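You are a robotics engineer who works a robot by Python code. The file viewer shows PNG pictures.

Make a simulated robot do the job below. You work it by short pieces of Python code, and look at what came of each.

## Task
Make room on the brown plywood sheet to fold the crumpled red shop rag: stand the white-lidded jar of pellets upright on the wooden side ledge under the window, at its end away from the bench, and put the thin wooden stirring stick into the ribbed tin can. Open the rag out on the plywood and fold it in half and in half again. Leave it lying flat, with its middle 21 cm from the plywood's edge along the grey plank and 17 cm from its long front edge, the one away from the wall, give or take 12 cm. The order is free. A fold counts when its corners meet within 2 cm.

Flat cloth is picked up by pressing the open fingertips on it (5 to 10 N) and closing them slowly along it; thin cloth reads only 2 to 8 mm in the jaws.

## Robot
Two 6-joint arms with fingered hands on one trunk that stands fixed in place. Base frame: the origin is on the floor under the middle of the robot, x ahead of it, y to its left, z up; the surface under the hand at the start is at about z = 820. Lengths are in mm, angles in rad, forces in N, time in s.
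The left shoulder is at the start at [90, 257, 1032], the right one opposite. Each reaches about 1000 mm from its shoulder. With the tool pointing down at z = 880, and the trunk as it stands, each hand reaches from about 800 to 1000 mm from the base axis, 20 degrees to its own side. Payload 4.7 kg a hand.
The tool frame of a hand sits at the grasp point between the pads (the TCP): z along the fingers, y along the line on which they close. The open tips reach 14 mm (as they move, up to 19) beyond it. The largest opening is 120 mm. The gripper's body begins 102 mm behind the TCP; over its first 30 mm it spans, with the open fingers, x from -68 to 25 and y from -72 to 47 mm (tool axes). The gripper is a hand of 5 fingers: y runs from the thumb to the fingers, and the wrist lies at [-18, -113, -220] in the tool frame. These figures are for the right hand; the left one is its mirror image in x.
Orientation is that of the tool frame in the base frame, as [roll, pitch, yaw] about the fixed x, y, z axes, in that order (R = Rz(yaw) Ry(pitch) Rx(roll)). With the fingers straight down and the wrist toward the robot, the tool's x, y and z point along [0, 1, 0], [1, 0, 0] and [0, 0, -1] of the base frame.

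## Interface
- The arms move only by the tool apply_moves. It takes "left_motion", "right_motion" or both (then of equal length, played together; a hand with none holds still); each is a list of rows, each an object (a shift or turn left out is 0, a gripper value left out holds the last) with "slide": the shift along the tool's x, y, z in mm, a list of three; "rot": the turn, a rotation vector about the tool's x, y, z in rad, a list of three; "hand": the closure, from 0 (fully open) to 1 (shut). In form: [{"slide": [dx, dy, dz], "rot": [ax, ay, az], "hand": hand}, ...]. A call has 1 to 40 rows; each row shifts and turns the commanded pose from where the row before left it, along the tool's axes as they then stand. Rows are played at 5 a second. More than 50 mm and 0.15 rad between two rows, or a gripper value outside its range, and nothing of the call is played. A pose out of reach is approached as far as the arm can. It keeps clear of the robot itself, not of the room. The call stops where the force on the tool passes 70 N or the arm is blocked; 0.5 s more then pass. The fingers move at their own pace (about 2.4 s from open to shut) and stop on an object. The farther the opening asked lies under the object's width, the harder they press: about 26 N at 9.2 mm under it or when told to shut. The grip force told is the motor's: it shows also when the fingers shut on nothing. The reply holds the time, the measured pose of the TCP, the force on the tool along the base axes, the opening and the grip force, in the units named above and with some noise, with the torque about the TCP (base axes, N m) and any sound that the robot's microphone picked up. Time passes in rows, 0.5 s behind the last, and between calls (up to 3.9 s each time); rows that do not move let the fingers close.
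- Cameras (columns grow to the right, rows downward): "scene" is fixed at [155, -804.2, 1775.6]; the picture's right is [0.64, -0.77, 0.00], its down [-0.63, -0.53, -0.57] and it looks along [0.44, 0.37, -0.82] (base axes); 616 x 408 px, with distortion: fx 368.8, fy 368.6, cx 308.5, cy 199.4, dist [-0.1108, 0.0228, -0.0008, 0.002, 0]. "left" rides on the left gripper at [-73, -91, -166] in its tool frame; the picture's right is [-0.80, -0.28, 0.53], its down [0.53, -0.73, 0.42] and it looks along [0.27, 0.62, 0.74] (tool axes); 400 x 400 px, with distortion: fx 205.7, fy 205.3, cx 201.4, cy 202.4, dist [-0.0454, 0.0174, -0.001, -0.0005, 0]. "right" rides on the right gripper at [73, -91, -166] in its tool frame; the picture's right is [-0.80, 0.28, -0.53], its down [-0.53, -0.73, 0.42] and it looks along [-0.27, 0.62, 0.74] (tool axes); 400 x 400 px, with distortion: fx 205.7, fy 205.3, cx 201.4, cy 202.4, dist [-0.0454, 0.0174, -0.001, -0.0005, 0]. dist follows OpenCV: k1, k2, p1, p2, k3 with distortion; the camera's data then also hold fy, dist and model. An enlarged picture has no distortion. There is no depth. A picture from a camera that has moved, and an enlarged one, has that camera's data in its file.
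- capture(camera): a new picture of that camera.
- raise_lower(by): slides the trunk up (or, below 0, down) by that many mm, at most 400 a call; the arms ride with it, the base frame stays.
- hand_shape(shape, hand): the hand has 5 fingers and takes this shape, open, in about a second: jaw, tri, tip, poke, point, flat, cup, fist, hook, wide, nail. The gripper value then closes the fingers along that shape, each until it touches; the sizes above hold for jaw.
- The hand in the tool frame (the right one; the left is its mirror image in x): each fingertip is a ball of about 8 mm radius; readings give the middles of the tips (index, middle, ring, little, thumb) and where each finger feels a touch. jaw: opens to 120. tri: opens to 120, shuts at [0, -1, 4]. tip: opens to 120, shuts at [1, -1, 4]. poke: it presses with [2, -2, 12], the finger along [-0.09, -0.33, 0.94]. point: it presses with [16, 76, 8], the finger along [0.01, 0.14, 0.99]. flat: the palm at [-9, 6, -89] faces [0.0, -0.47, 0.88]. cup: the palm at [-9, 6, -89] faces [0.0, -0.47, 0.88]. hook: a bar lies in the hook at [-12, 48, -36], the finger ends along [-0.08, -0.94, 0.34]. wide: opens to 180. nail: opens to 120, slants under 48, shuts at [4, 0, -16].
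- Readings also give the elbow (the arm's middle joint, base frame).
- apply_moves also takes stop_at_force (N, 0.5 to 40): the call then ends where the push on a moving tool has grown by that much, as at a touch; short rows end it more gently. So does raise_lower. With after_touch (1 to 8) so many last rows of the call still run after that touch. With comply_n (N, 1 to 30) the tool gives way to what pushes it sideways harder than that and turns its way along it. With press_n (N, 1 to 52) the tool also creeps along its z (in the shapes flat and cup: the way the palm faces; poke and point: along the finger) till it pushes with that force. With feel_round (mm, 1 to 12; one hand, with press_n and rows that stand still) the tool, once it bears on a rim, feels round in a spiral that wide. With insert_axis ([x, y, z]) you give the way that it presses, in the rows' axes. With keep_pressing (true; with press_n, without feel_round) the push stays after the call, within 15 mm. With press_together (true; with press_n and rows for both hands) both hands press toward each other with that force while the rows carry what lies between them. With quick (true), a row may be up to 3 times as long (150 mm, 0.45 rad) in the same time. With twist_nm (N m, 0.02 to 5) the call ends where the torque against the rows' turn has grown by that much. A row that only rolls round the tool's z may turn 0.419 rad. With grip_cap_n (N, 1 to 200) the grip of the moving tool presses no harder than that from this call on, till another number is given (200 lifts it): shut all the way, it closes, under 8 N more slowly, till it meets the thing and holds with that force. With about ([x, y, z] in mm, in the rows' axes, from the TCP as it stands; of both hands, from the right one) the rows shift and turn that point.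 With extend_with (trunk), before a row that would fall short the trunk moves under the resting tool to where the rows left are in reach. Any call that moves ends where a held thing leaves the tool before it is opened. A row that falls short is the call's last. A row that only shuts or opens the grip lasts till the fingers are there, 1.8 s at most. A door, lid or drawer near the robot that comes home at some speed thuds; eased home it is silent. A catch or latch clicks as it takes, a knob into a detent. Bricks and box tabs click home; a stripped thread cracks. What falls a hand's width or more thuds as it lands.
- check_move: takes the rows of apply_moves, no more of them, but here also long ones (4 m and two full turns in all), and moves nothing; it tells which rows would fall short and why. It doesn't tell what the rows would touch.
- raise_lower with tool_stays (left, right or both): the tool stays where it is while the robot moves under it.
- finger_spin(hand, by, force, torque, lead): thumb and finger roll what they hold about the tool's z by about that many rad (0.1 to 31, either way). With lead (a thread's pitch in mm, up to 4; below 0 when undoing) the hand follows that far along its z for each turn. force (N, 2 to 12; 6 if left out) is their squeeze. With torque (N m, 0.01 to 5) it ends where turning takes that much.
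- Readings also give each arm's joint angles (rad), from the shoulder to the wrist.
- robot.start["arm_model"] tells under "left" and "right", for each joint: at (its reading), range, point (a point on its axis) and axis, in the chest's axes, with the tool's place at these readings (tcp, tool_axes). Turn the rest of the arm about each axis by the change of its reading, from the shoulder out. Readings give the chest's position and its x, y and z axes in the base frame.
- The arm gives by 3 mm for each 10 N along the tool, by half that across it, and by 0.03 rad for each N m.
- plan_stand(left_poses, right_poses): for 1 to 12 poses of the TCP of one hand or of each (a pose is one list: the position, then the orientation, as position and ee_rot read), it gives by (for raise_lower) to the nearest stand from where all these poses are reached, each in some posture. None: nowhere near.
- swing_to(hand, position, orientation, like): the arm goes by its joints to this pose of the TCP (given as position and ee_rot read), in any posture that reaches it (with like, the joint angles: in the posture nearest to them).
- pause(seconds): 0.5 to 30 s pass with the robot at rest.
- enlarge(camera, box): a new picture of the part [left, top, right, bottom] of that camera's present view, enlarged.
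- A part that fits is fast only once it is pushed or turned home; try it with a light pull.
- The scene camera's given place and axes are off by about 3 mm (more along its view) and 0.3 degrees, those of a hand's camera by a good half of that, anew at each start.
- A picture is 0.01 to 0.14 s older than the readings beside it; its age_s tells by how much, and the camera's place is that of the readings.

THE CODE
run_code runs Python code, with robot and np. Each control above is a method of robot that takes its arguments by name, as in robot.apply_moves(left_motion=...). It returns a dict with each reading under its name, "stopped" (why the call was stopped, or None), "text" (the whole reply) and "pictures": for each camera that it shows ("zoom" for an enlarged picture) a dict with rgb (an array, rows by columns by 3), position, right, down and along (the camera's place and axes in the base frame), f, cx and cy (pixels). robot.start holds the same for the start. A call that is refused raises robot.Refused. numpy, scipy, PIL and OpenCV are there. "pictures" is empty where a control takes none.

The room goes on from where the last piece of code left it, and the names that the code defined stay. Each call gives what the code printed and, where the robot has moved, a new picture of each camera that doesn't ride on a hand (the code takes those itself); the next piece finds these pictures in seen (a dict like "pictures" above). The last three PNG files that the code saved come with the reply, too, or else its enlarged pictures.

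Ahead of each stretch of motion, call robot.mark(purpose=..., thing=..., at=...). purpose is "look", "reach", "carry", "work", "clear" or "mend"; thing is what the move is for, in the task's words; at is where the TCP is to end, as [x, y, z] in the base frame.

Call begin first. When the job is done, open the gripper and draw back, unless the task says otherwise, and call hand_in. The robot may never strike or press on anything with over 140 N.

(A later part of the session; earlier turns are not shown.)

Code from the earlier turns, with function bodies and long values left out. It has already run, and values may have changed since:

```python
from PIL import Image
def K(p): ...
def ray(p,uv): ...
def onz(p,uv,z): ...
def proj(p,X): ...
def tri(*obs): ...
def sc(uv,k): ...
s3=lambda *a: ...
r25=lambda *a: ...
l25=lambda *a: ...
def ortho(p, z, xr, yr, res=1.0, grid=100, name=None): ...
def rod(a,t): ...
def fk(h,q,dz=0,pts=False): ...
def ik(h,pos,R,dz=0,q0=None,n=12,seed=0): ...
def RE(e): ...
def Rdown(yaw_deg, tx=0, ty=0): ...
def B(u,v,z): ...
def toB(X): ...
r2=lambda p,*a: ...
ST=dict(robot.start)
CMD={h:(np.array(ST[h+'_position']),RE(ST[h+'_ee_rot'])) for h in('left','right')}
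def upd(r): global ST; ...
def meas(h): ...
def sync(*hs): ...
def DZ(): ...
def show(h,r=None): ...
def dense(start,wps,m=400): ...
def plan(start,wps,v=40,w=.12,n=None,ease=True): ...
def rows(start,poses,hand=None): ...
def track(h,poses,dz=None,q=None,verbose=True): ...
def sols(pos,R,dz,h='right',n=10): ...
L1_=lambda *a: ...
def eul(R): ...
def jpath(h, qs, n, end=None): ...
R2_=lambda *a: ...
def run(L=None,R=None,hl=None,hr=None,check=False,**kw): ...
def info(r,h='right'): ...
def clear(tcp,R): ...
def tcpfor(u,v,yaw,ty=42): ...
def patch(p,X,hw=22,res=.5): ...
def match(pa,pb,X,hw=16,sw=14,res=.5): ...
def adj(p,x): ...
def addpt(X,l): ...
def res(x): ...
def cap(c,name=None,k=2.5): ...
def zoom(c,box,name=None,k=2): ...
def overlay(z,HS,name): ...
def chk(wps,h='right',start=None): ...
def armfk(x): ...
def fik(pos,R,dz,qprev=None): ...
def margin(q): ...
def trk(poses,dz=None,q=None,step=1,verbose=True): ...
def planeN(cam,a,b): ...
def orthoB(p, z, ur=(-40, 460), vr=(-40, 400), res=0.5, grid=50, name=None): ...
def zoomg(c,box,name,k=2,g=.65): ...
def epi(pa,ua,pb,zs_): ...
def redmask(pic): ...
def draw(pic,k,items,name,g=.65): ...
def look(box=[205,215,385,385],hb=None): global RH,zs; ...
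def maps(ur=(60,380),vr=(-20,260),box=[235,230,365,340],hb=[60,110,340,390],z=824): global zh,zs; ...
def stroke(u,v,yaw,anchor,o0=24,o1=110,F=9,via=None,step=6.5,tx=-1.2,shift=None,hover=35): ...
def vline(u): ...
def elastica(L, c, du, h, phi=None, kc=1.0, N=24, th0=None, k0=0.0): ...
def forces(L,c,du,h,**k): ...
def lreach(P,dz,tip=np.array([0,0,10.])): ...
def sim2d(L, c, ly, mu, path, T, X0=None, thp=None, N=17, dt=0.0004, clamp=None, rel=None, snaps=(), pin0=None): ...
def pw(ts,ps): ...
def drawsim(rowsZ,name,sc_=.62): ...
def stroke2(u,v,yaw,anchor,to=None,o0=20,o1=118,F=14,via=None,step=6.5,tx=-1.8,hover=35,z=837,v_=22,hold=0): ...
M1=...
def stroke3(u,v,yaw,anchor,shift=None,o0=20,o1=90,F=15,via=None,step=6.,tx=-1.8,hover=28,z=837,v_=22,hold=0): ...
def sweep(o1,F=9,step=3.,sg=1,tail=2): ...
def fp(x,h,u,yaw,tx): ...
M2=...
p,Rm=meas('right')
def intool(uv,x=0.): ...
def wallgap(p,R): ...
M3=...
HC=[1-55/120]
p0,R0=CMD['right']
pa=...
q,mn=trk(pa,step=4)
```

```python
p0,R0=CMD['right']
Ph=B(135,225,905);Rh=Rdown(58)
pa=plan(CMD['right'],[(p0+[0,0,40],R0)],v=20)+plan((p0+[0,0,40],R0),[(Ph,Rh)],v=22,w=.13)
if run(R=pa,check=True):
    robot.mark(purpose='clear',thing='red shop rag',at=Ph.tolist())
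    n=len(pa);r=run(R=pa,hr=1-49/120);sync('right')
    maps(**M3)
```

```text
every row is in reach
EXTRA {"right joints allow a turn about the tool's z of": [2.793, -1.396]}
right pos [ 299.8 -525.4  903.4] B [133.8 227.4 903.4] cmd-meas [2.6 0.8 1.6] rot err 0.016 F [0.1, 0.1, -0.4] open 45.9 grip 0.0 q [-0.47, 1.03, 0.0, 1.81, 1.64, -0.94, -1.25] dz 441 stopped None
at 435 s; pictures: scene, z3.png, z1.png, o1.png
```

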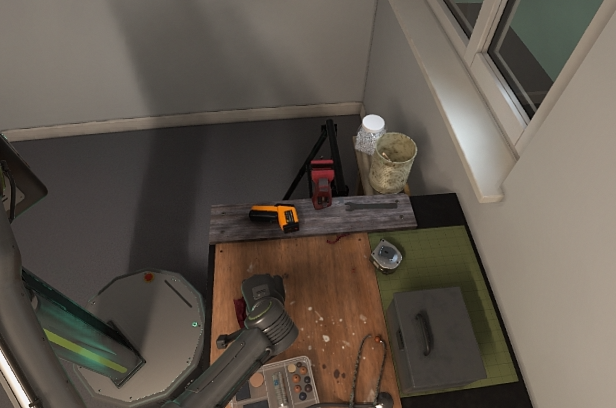

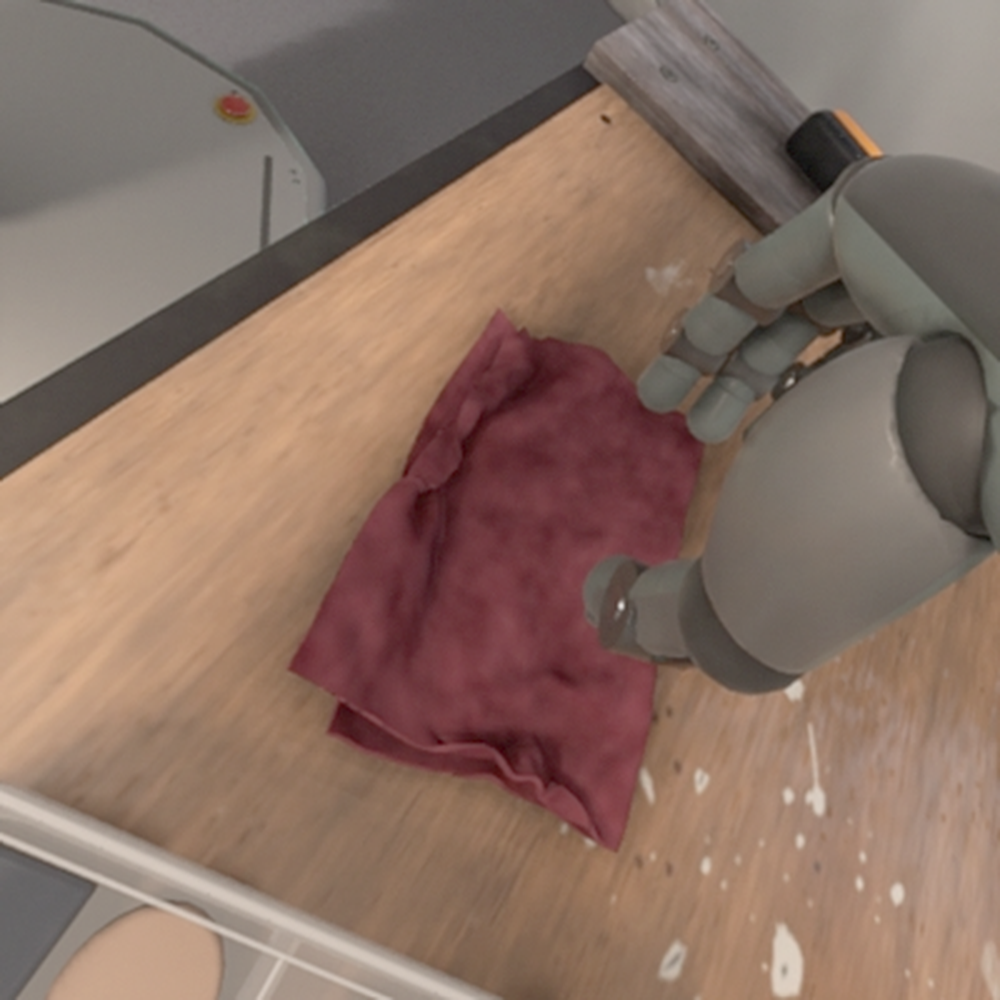

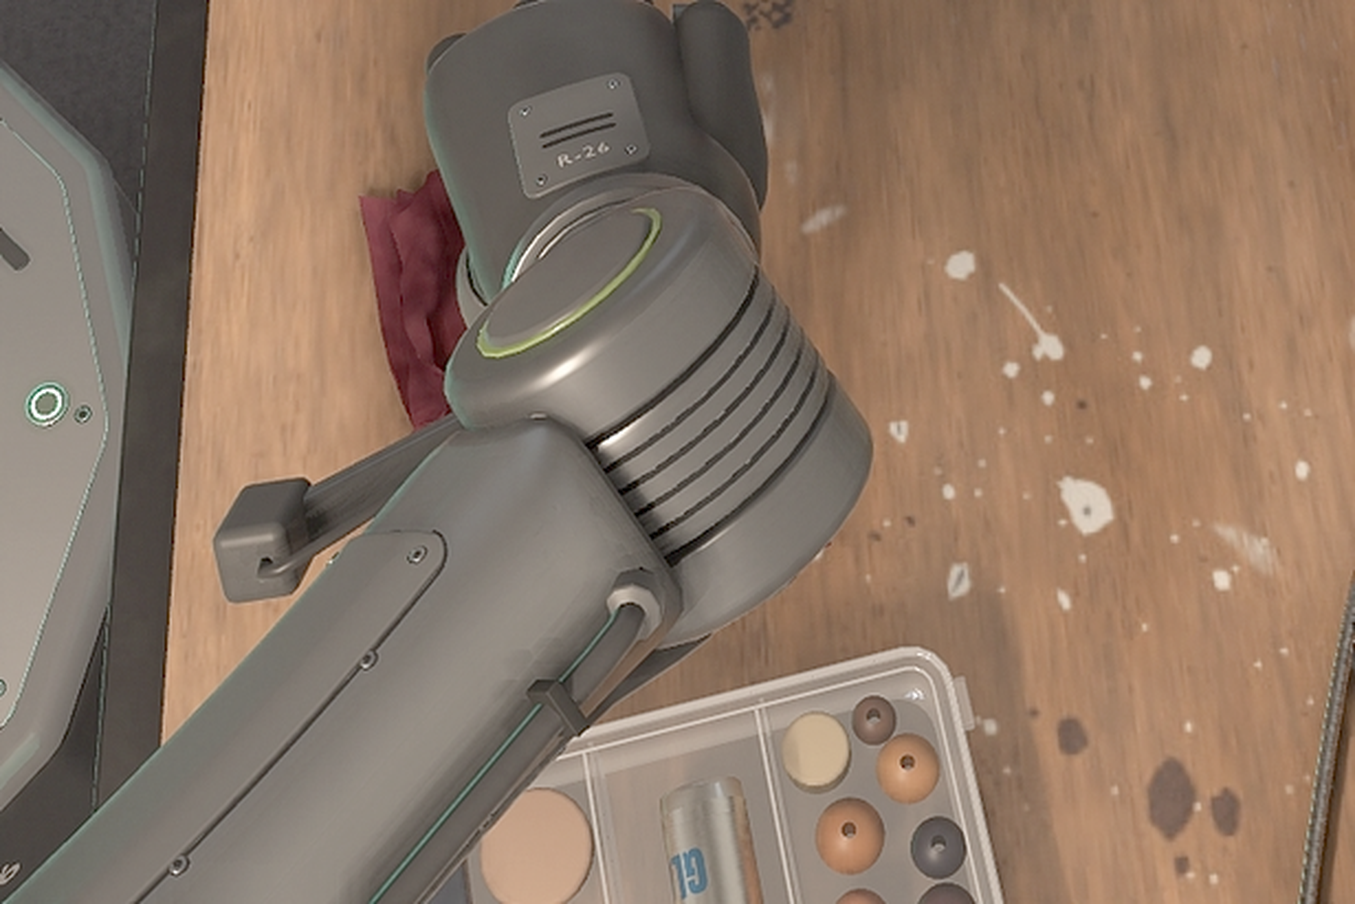

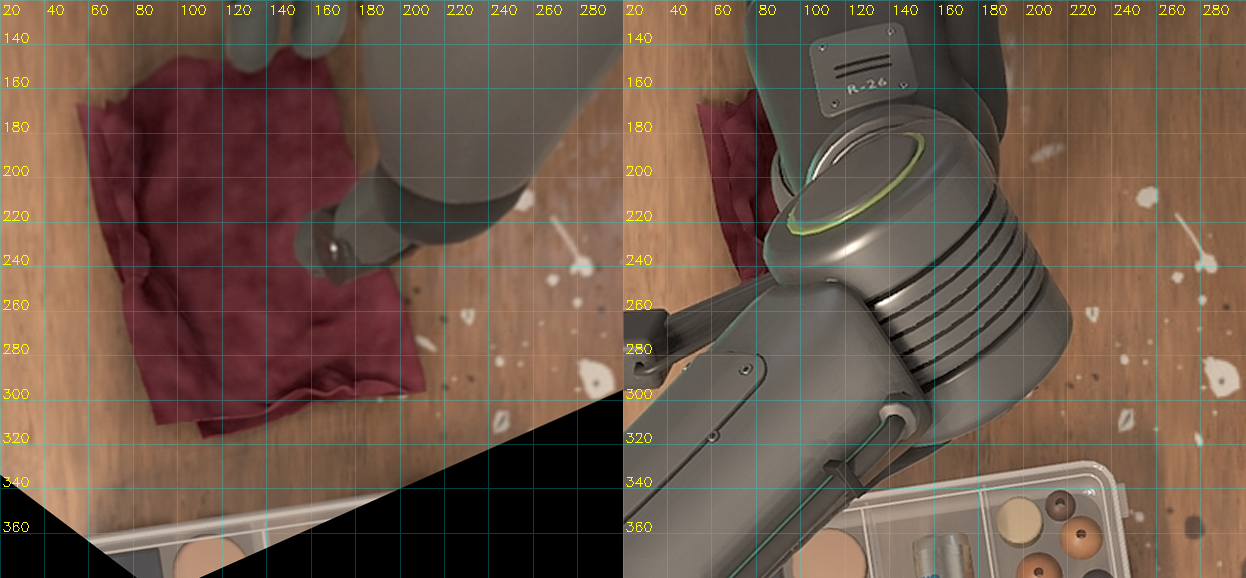

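```python
zf=zoomg('right',[100,180,190,270],'z3.png',2.3,.5)
zf2=zoomg('scene',[236,285,276,330],'z1.png',2,.5)
Image.fromarray(np.hstack([orthoB(p,826,(40,130),(150,270),res=.15,grid=10) for p in(zf,zf2)])).save('o1.png')
```

```text
at 435 s; pictures: z3.png, z1.png, o1.png
```

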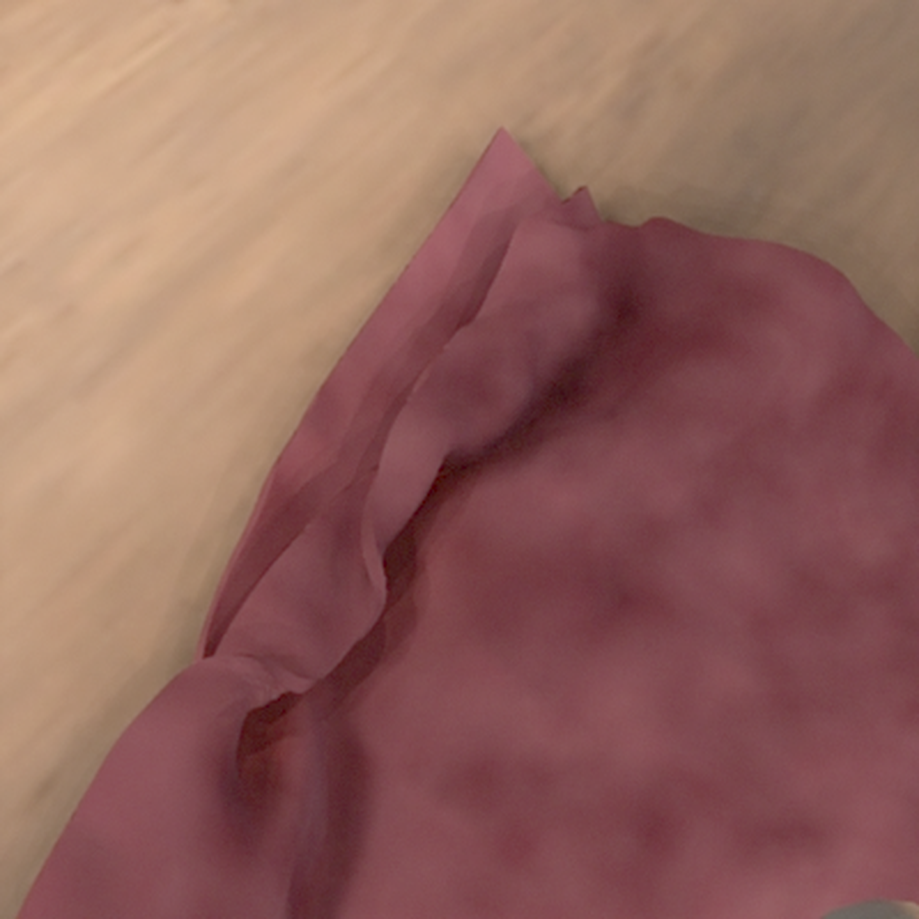

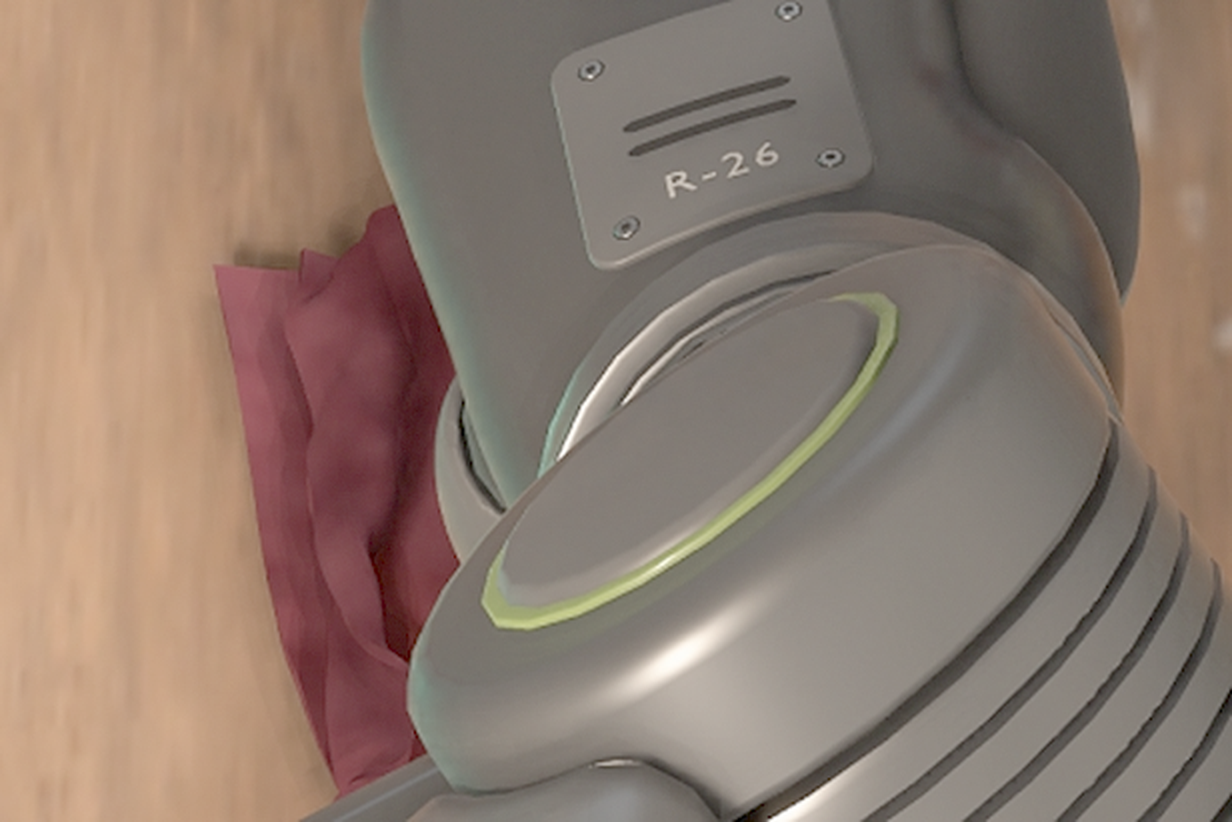

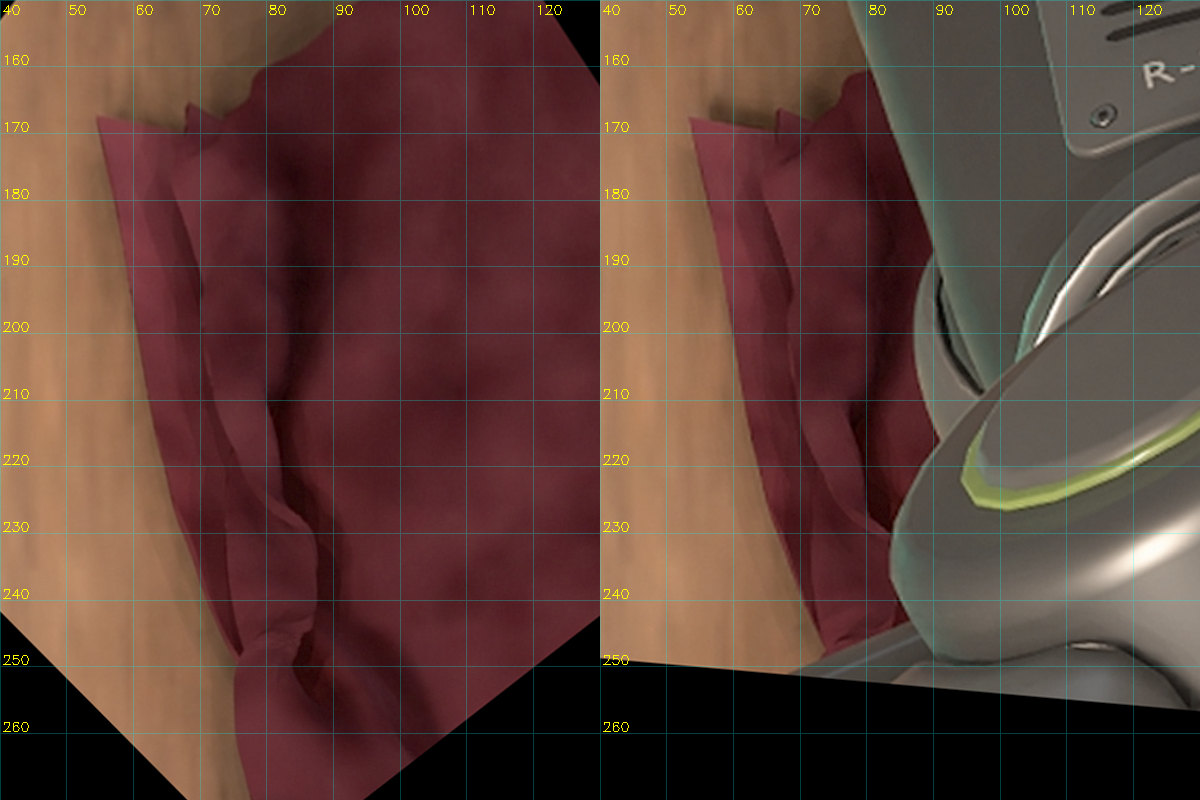

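```python
import inspect
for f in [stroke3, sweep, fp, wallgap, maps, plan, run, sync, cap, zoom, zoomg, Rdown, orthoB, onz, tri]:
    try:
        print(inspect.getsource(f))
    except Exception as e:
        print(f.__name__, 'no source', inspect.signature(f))
print(M1, M2, M3)
print(info())
```

```text
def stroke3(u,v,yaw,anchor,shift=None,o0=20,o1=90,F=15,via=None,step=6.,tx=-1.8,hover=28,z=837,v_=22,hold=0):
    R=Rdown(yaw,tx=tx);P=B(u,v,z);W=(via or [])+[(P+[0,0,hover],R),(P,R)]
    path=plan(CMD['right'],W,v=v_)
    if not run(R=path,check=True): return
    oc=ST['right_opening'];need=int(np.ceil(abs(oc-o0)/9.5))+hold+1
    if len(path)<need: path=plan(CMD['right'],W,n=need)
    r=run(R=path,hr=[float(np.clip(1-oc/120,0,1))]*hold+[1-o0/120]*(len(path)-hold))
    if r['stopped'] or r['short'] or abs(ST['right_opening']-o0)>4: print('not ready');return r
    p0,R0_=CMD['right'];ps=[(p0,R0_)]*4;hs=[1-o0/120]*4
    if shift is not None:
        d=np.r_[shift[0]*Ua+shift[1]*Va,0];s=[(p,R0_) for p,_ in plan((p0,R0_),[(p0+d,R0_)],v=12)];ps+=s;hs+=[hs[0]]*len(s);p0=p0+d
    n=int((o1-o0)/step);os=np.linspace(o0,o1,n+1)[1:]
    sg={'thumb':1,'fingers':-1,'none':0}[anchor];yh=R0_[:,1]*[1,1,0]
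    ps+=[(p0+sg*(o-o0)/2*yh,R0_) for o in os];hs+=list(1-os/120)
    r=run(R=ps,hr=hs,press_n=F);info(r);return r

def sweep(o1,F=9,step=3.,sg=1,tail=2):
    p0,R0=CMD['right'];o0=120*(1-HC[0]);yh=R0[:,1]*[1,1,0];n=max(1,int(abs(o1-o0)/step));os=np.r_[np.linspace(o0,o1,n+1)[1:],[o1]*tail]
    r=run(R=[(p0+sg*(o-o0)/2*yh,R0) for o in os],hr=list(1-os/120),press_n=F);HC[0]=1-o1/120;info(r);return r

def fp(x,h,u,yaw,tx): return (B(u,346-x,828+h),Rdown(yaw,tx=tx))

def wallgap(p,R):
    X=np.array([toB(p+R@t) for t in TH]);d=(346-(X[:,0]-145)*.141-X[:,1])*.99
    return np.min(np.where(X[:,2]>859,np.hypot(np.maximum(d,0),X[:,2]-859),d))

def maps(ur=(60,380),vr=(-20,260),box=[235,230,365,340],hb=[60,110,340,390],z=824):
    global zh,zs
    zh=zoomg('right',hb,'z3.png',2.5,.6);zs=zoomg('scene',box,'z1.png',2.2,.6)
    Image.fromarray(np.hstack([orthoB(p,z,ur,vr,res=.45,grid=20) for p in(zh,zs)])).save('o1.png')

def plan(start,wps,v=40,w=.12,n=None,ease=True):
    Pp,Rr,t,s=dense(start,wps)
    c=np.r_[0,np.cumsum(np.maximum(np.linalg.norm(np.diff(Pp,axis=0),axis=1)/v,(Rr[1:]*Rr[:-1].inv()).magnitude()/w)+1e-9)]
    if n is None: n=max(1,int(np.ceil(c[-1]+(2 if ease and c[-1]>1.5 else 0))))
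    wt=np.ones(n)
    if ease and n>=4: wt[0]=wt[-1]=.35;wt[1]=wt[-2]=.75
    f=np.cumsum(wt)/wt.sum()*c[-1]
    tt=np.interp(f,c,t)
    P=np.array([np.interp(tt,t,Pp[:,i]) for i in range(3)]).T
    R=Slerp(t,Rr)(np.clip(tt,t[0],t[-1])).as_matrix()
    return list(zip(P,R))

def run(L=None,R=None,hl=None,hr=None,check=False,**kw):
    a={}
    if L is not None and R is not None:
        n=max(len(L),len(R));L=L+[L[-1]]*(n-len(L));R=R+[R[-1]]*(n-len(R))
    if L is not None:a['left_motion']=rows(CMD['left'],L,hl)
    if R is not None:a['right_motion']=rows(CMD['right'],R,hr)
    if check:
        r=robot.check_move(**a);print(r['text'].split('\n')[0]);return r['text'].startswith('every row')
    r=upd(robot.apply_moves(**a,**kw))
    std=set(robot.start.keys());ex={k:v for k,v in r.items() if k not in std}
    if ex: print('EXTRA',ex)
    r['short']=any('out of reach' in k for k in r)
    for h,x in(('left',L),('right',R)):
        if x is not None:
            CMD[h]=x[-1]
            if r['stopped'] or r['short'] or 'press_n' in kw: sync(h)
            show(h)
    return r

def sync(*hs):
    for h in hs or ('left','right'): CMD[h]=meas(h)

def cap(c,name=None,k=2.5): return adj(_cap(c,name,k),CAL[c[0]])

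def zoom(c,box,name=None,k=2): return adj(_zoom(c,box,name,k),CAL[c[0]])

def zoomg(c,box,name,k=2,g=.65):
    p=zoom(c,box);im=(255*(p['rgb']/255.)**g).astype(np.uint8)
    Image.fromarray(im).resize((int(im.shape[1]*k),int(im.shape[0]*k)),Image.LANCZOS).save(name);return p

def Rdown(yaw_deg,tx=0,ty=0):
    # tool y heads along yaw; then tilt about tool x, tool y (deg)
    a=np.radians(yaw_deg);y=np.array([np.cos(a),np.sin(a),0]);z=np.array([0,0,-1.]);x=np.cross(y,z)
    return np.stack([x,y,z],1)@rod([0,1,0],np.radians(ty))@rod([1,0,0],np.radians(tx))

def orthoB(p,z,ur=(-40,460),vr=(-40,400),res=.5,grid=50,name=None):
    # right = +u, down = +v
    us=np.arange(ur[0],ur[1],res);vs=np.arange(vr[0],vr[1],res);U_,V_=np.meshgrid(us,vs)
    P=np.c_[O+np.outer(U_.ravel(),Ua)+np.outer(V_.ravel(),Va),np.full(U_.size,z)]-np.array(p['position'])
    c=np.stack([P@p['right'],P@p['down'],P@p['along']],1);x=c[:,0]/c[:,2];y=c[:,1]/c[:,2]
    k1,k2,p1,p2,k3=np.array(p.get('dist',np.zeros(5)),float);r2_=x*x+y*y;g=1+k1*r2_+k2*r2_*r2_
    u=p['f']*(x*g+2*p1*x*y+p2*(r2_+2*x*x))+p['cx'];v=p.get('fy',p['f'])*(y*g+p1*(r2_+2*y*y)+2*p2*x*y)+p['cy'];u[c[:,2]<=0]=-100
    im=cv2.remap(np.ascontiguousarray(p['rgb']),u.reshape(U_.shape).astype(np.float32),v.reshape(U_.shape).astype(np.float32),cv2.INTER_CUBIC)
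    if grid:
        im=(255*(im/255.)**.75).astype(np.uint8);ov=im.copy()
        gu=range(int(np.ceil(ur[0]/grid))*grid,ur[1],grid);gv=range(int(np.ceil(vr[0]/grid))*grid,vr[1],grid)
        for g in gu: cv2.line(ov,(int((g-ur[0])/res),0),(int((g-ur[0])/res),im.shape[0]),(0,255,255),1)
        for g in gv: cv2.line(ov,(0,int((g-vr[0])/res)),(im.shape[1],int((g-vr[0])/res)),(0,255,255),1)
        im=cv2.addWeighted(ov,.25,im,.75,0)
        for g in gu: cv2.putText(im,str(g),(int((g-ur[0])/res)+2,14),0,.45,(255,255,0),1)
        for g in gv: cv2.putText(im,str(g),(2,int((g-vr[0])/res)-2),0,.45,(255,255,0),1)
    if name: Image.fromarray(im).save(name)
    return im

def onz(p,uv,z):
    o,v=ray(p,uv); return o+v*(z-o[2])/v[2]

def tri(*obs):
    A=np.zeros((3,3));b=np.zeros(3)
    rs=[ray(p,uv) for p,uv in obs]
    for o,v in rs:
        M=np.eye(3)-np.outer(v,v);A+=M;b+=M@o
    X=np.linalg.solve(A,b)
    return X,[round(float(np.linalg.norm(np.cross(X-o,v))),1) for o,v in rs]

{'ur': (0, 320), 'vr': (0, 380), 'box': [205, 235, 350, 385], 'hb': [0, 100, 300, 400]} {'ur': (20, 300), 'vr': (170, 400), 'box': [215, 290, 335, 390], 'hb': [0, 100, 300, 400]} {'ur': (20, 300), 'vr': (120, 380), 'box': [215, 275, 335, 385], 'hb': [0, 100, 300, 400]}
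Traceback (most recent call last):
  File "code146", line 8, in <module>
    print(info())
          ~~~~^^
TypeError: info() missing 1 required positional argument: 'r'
at 435 s; pictures: none, as the robot has not moved
```

```python
maps(**M3)
print(toB(CMD['right'][0]), ST['right_opening'])
```

```text
[133.8 227.4 903.4] 45.9
at 435 s; pictures: z3.png, z1.png, o1.png
```

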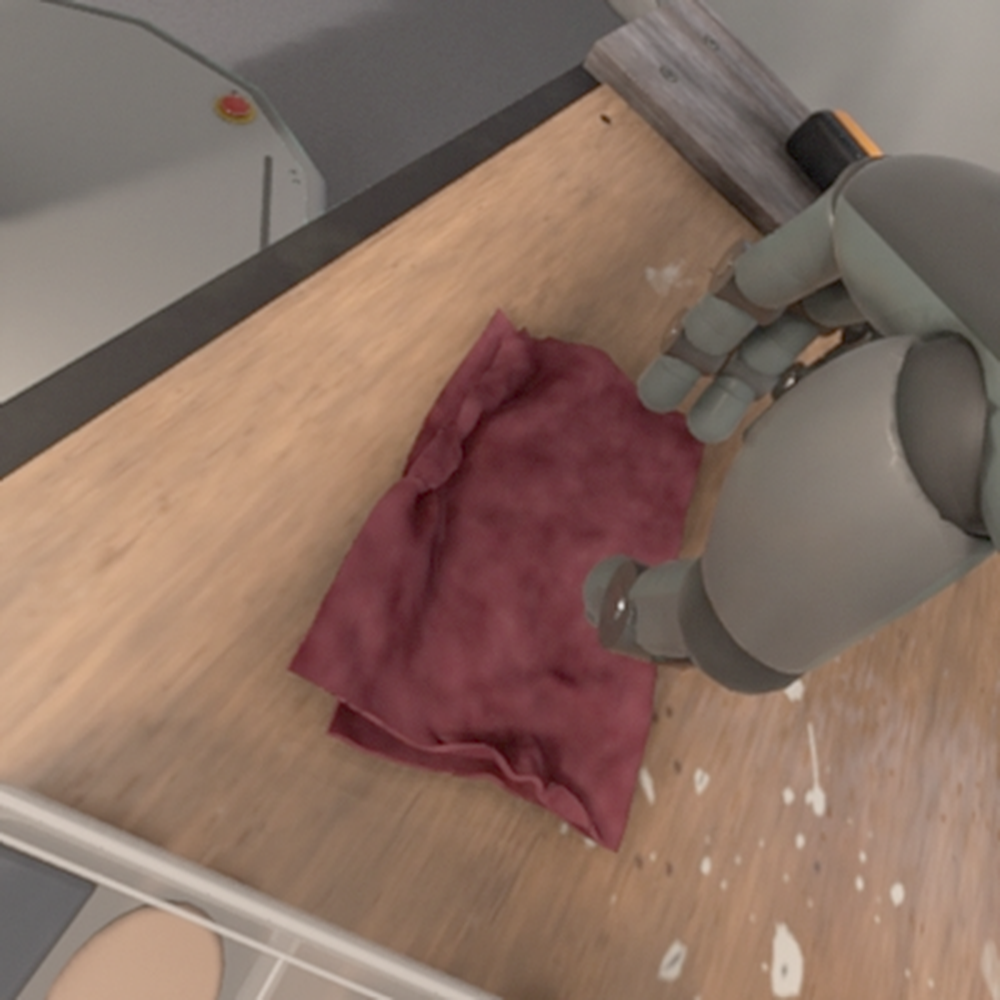

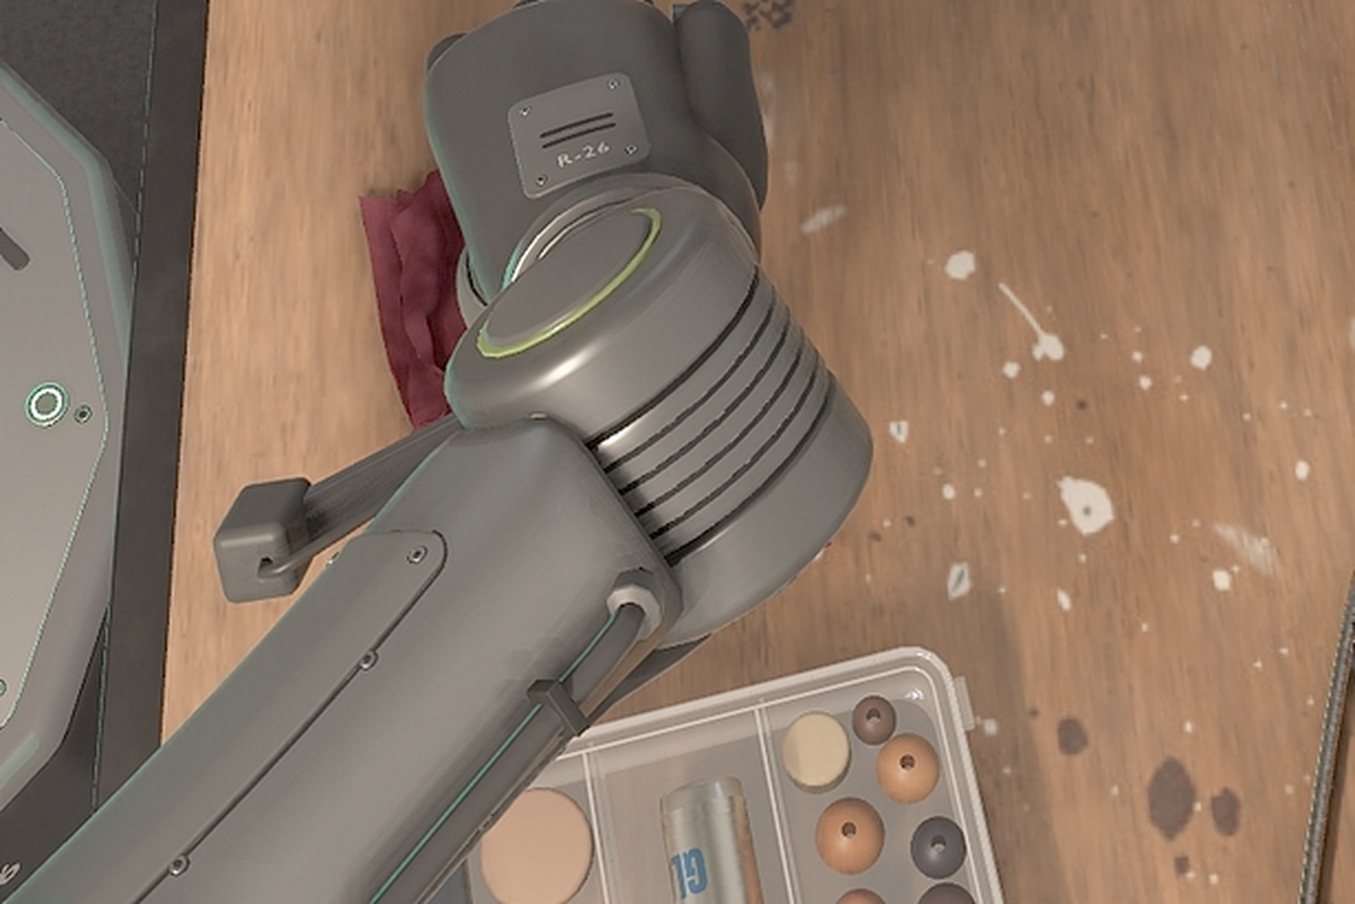

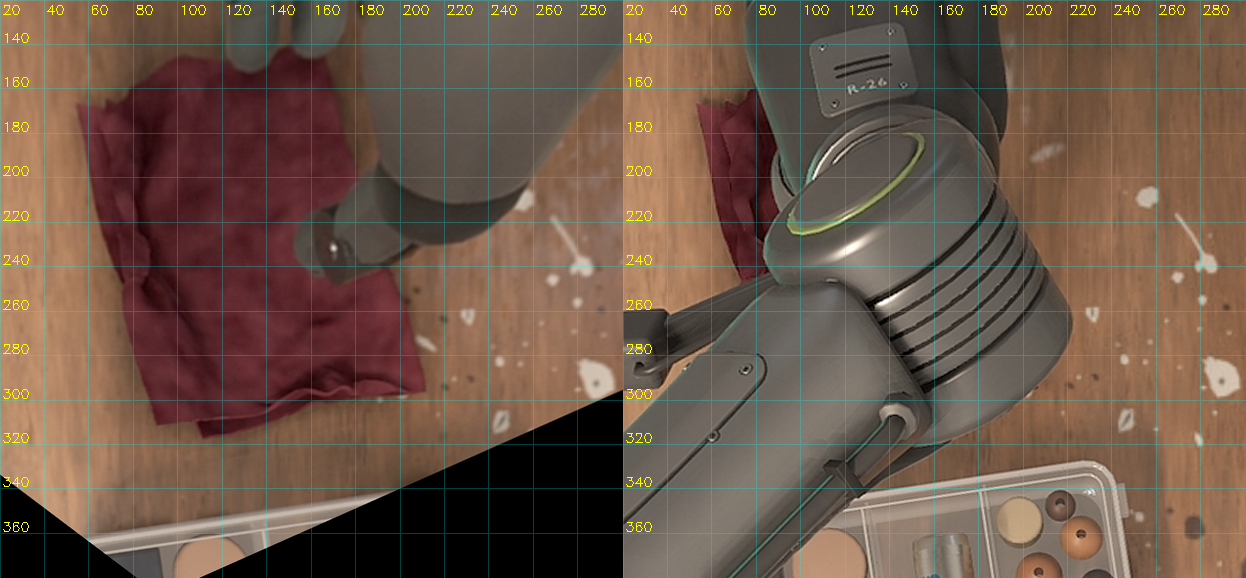

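```python
R=Rdown(-85,tx=-4);P=B(100.5,240.5,862)
robot.mark(purpose='mend',thing='red shop rag',at=[float(x) for x in B(100.5,240.5,838)])
path=plan(CMD['right'],[(B(112,236,885),Rdown(-50,tx=-3)),(P,R)],v=30,w=.13)
if run(R=path,check=True):
    r=run(R=path,hr=1-80/120);info(r)
    print(toB(meas('right')[0]),ST['right_opening'])
    maps(ur=(20,300),vr=(120,380),box=[215,275,335,385],hb=[60,100,360,400])
```

```text
every row is in reach
EXTRA {"right joints allow a turn about the tool's z of": [0.524, -3.84]}
right pos [ 268.2 -510.6  862.4] B [101.  239.3 862.4] cmd-meas [-1.2 -0.5 -0.4] rot err 0.009 F [-1.1, 0.9, -0.4] open 79.9 grip 0.2 q [-0.44, 0.3, 0.0, 2.15, -0.42, -1.64, 1.44] dz 442 stopped None
['right_ft_torque: [-0.04, -0.02, 0.01]', 'right_fingertips: [[7.5, 48.1, 5.3], [-12.8, 48.5, 5.3], [-32.7, 48.0, 1.4], [-50.1, 51.4, -14.9], [0.1, -48.7, 3.4]]']
[101.  239.3 862.4] 79.9
at 440 s; pictures: scene, z3.png, z1.png, o1.png
```

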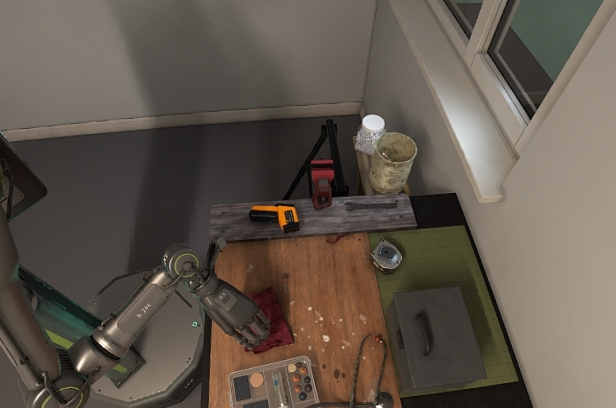

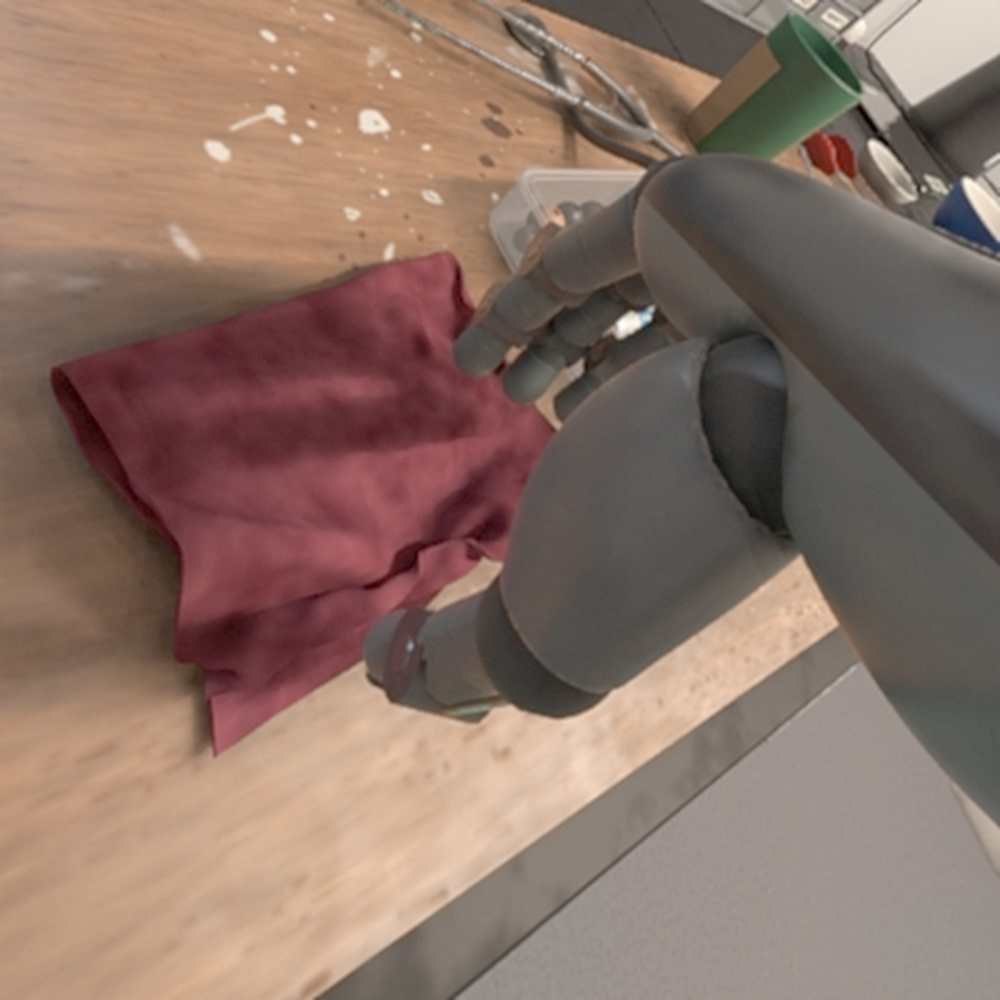

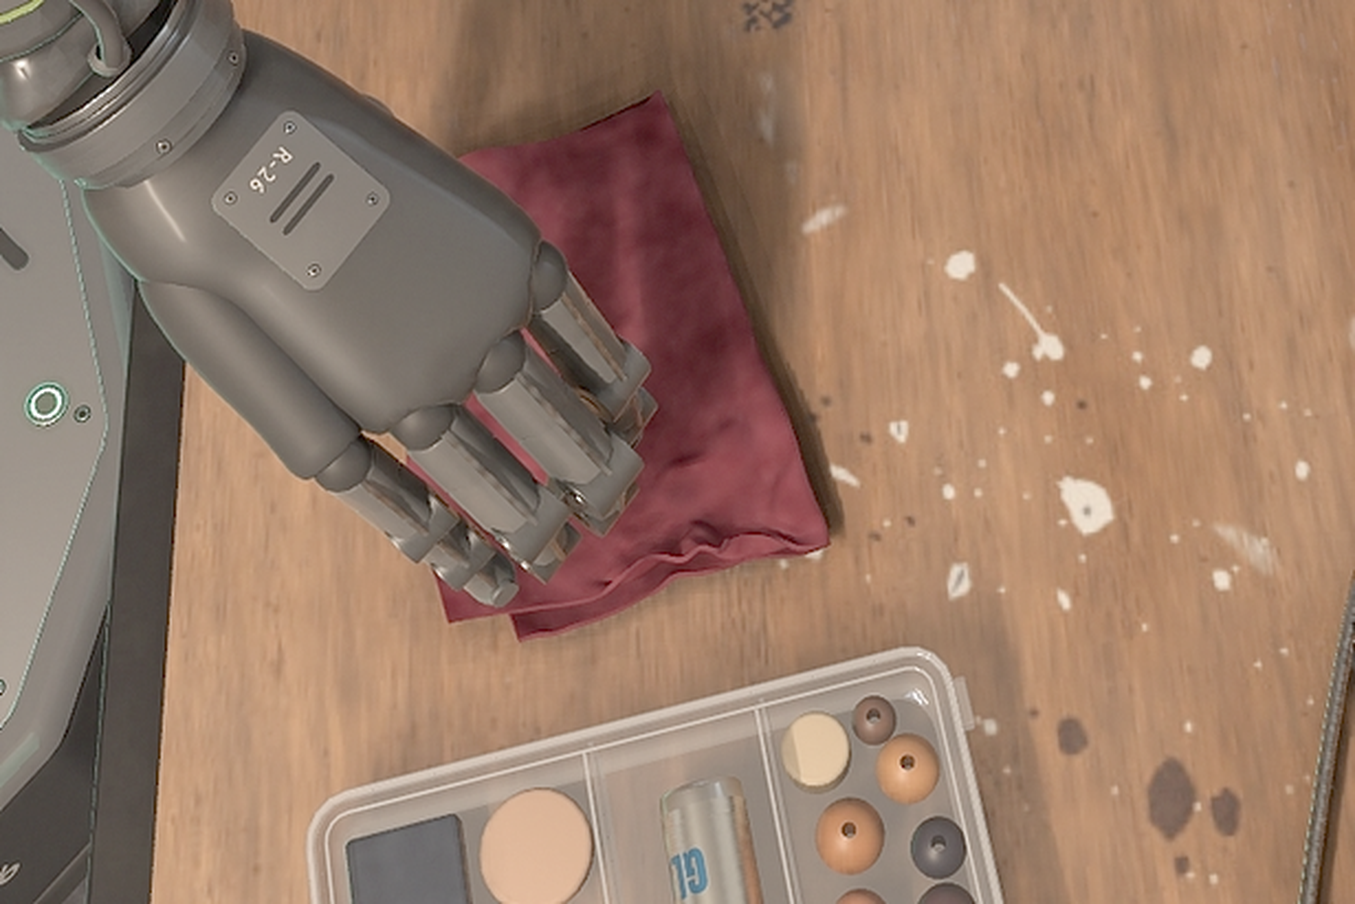

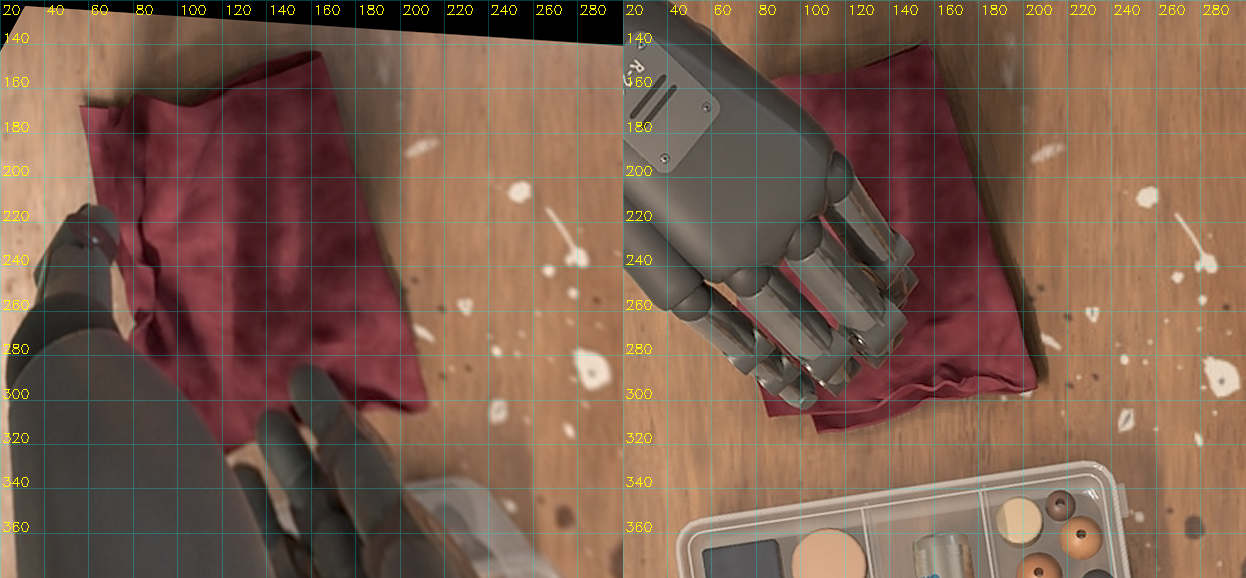

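```python
z=zoomg('right',[110,240,230,340],'z3.png',2.5,.6)
im=Image.open('z3.png').convert('RGB');from PIL import ImageDraw
d=ImageDraw.Draw(im)
for u in (56,60,64,68,72):
  for v in (180,190,200,210,220):
    x,y=np.array(proj(z,B(u,v,823)))*2.5;d.ellipse([x-2,y-2,x+2,y+2],fill=(0,255,255) if u!=64 else (255,255,0))
im.save('z3.png')
Image.fromarray(orthoB(z,823,(40,120),(150,270),res=.12,grid=10)).save('o1.png')
p,Rm=meas('right');print(toB(p+Rm@[0.1,-48.7,3.4]),toB(p+Rm@[7.5,48.1,5.3]),toB(p+Rm@[-12.8,48.5,5.3]))
p,Rm=CMD['right'];print(toB(p+Rm@[0.1,-48.7,3.4]))
```

```text
Traceback (most recent call last):
  File "code149", line 6, in <module>
    x,y=np.array(proj(z,B(u,v,823)))*2.5;d.ellipse([x-2,y-2,x+2,y+2],fill=(0,255,255) if u!=64 else (255,255,0))
    ^^^
ValueError: not enough values to unpack (expected 2, got 1)
at 440 s; pictures: z3.png
```

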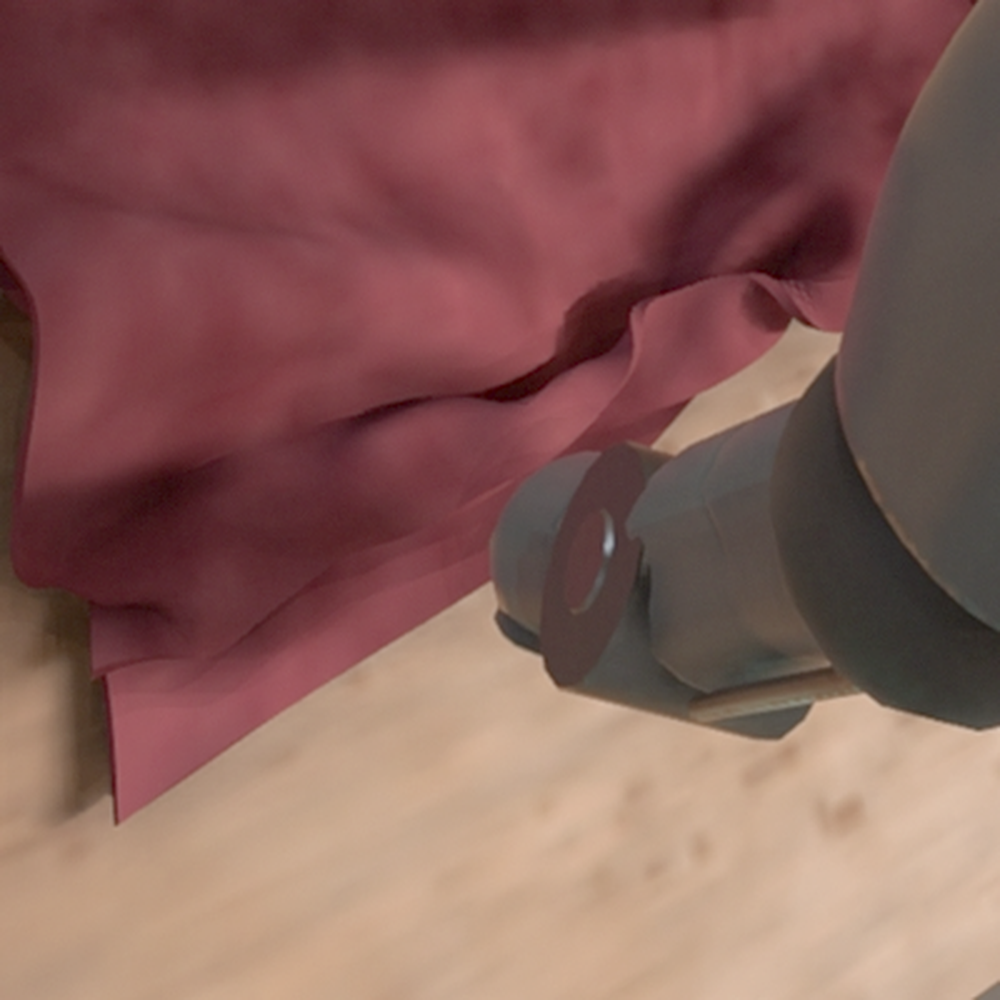

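```python
Image.fromarray(orthoB(z,823,(40,120),(150,270),res=.12,grid=10)).save('o1.png')
p,Rm=meas('right');print(toB(p+Rm@[0.1,-48.7,3.4]),toB(p+Rm@[7.5,48.1,5.3]),toB(p+Rm@[-12.8,48.5,5.3]))
p,Rm=CMD['right'];print(toB(p+Rm@[0.1,-48.7,3.4]))
```

```text
[ 63.8 208.4 855.4] [143.  264.3 860.6] [130.4 280.2 860.7]
[ 63.5 209.3 855.2]
at 440 s; pictures: o1.png
```

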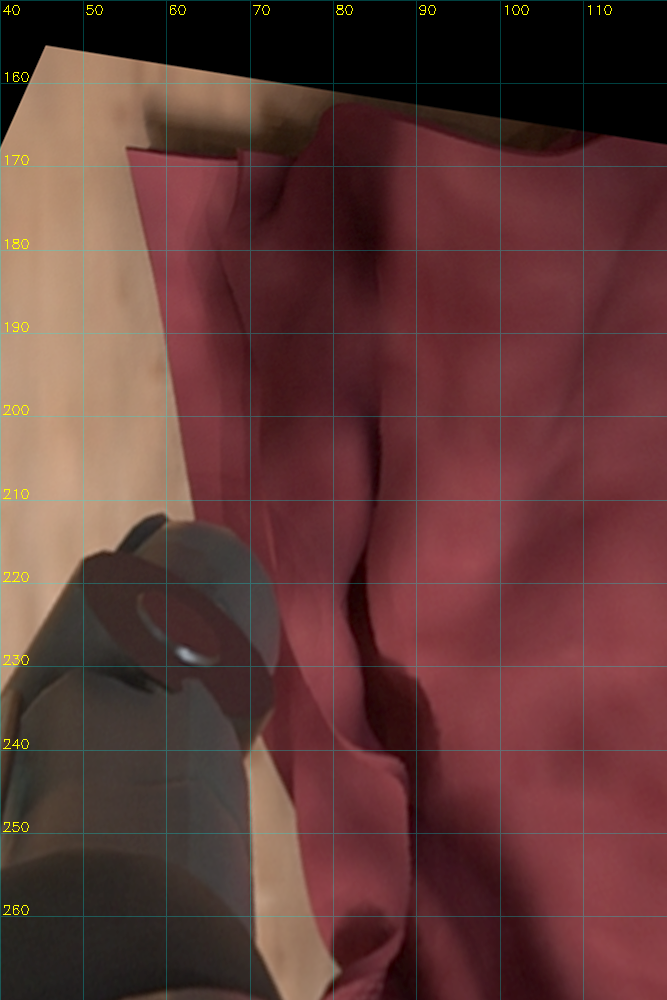

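```python
R=Rdown(-85,tx=-4);P=B(101.8,240.5,839.5)
r=run(R=plan(CMD['right'],[(P,R)],v=14))
p0,R0=CMD['right'];yh=R0[:,1]*[1,1,0]
os_=[80]*5+[85,90,95,95,95]
r=run(R=[(p0+(o-80)/2*yh,R0) for o in os_],hr=[1-o/120 for o in os_],press_n=9);info(r);HC[0]=1-95/120
maps(ur=(20,300),vr=(120,380),box=[215,275,335,385],hb=[60,100,360,400])
```

```text
EXTRA {"right joints allow a turn about the tool's z of": [0.524, -4.014]}
right pos [ 269.2 -511.6  838.9] B [102.4 239.3 838.9] cmd-meas [-1.3 -0.4  0.6] rot err 0.010 F [-0.1, 0.1, 1.5] open 79.8 grip 0.2 q [-0.44, 0.28, 0.0, 2.08, -0.44, -1.57, 1.46] dz 442 stopped None
EXTRA {'left_mean force': [-0.27, 0.26, -0.31], 'right_mean force': [-0.45, -2.6, 7.78], "right joints allow a turn about the tool's z of": [0.524, -4.014]}
right pos [ 270.1 -520.   836.8] B [109.  244.6 836.8] cmd-meas [0. 0. 0.] rot err 0.000 F [-0.1, -2.7, 7.9] open 95.8 grip 0.0 q [-0.44, 0.32, 0.0, 2.07, -0.39, -1.57, 1.48] dz 440 stopped None
['right_ft_torque: [0.37, 0.04, 0.04]', 'right_fingertips: [[7.4, 55.3, 4.9], [-12.7, 56.5, 5.3], [-33.1, 56.7, 1.5], [-50.5, 57.2, -17.9], [0.3, -59.8, 3.1]]']
at 444 s; pictures: scene, z3.png, z1.png, o1.png
```

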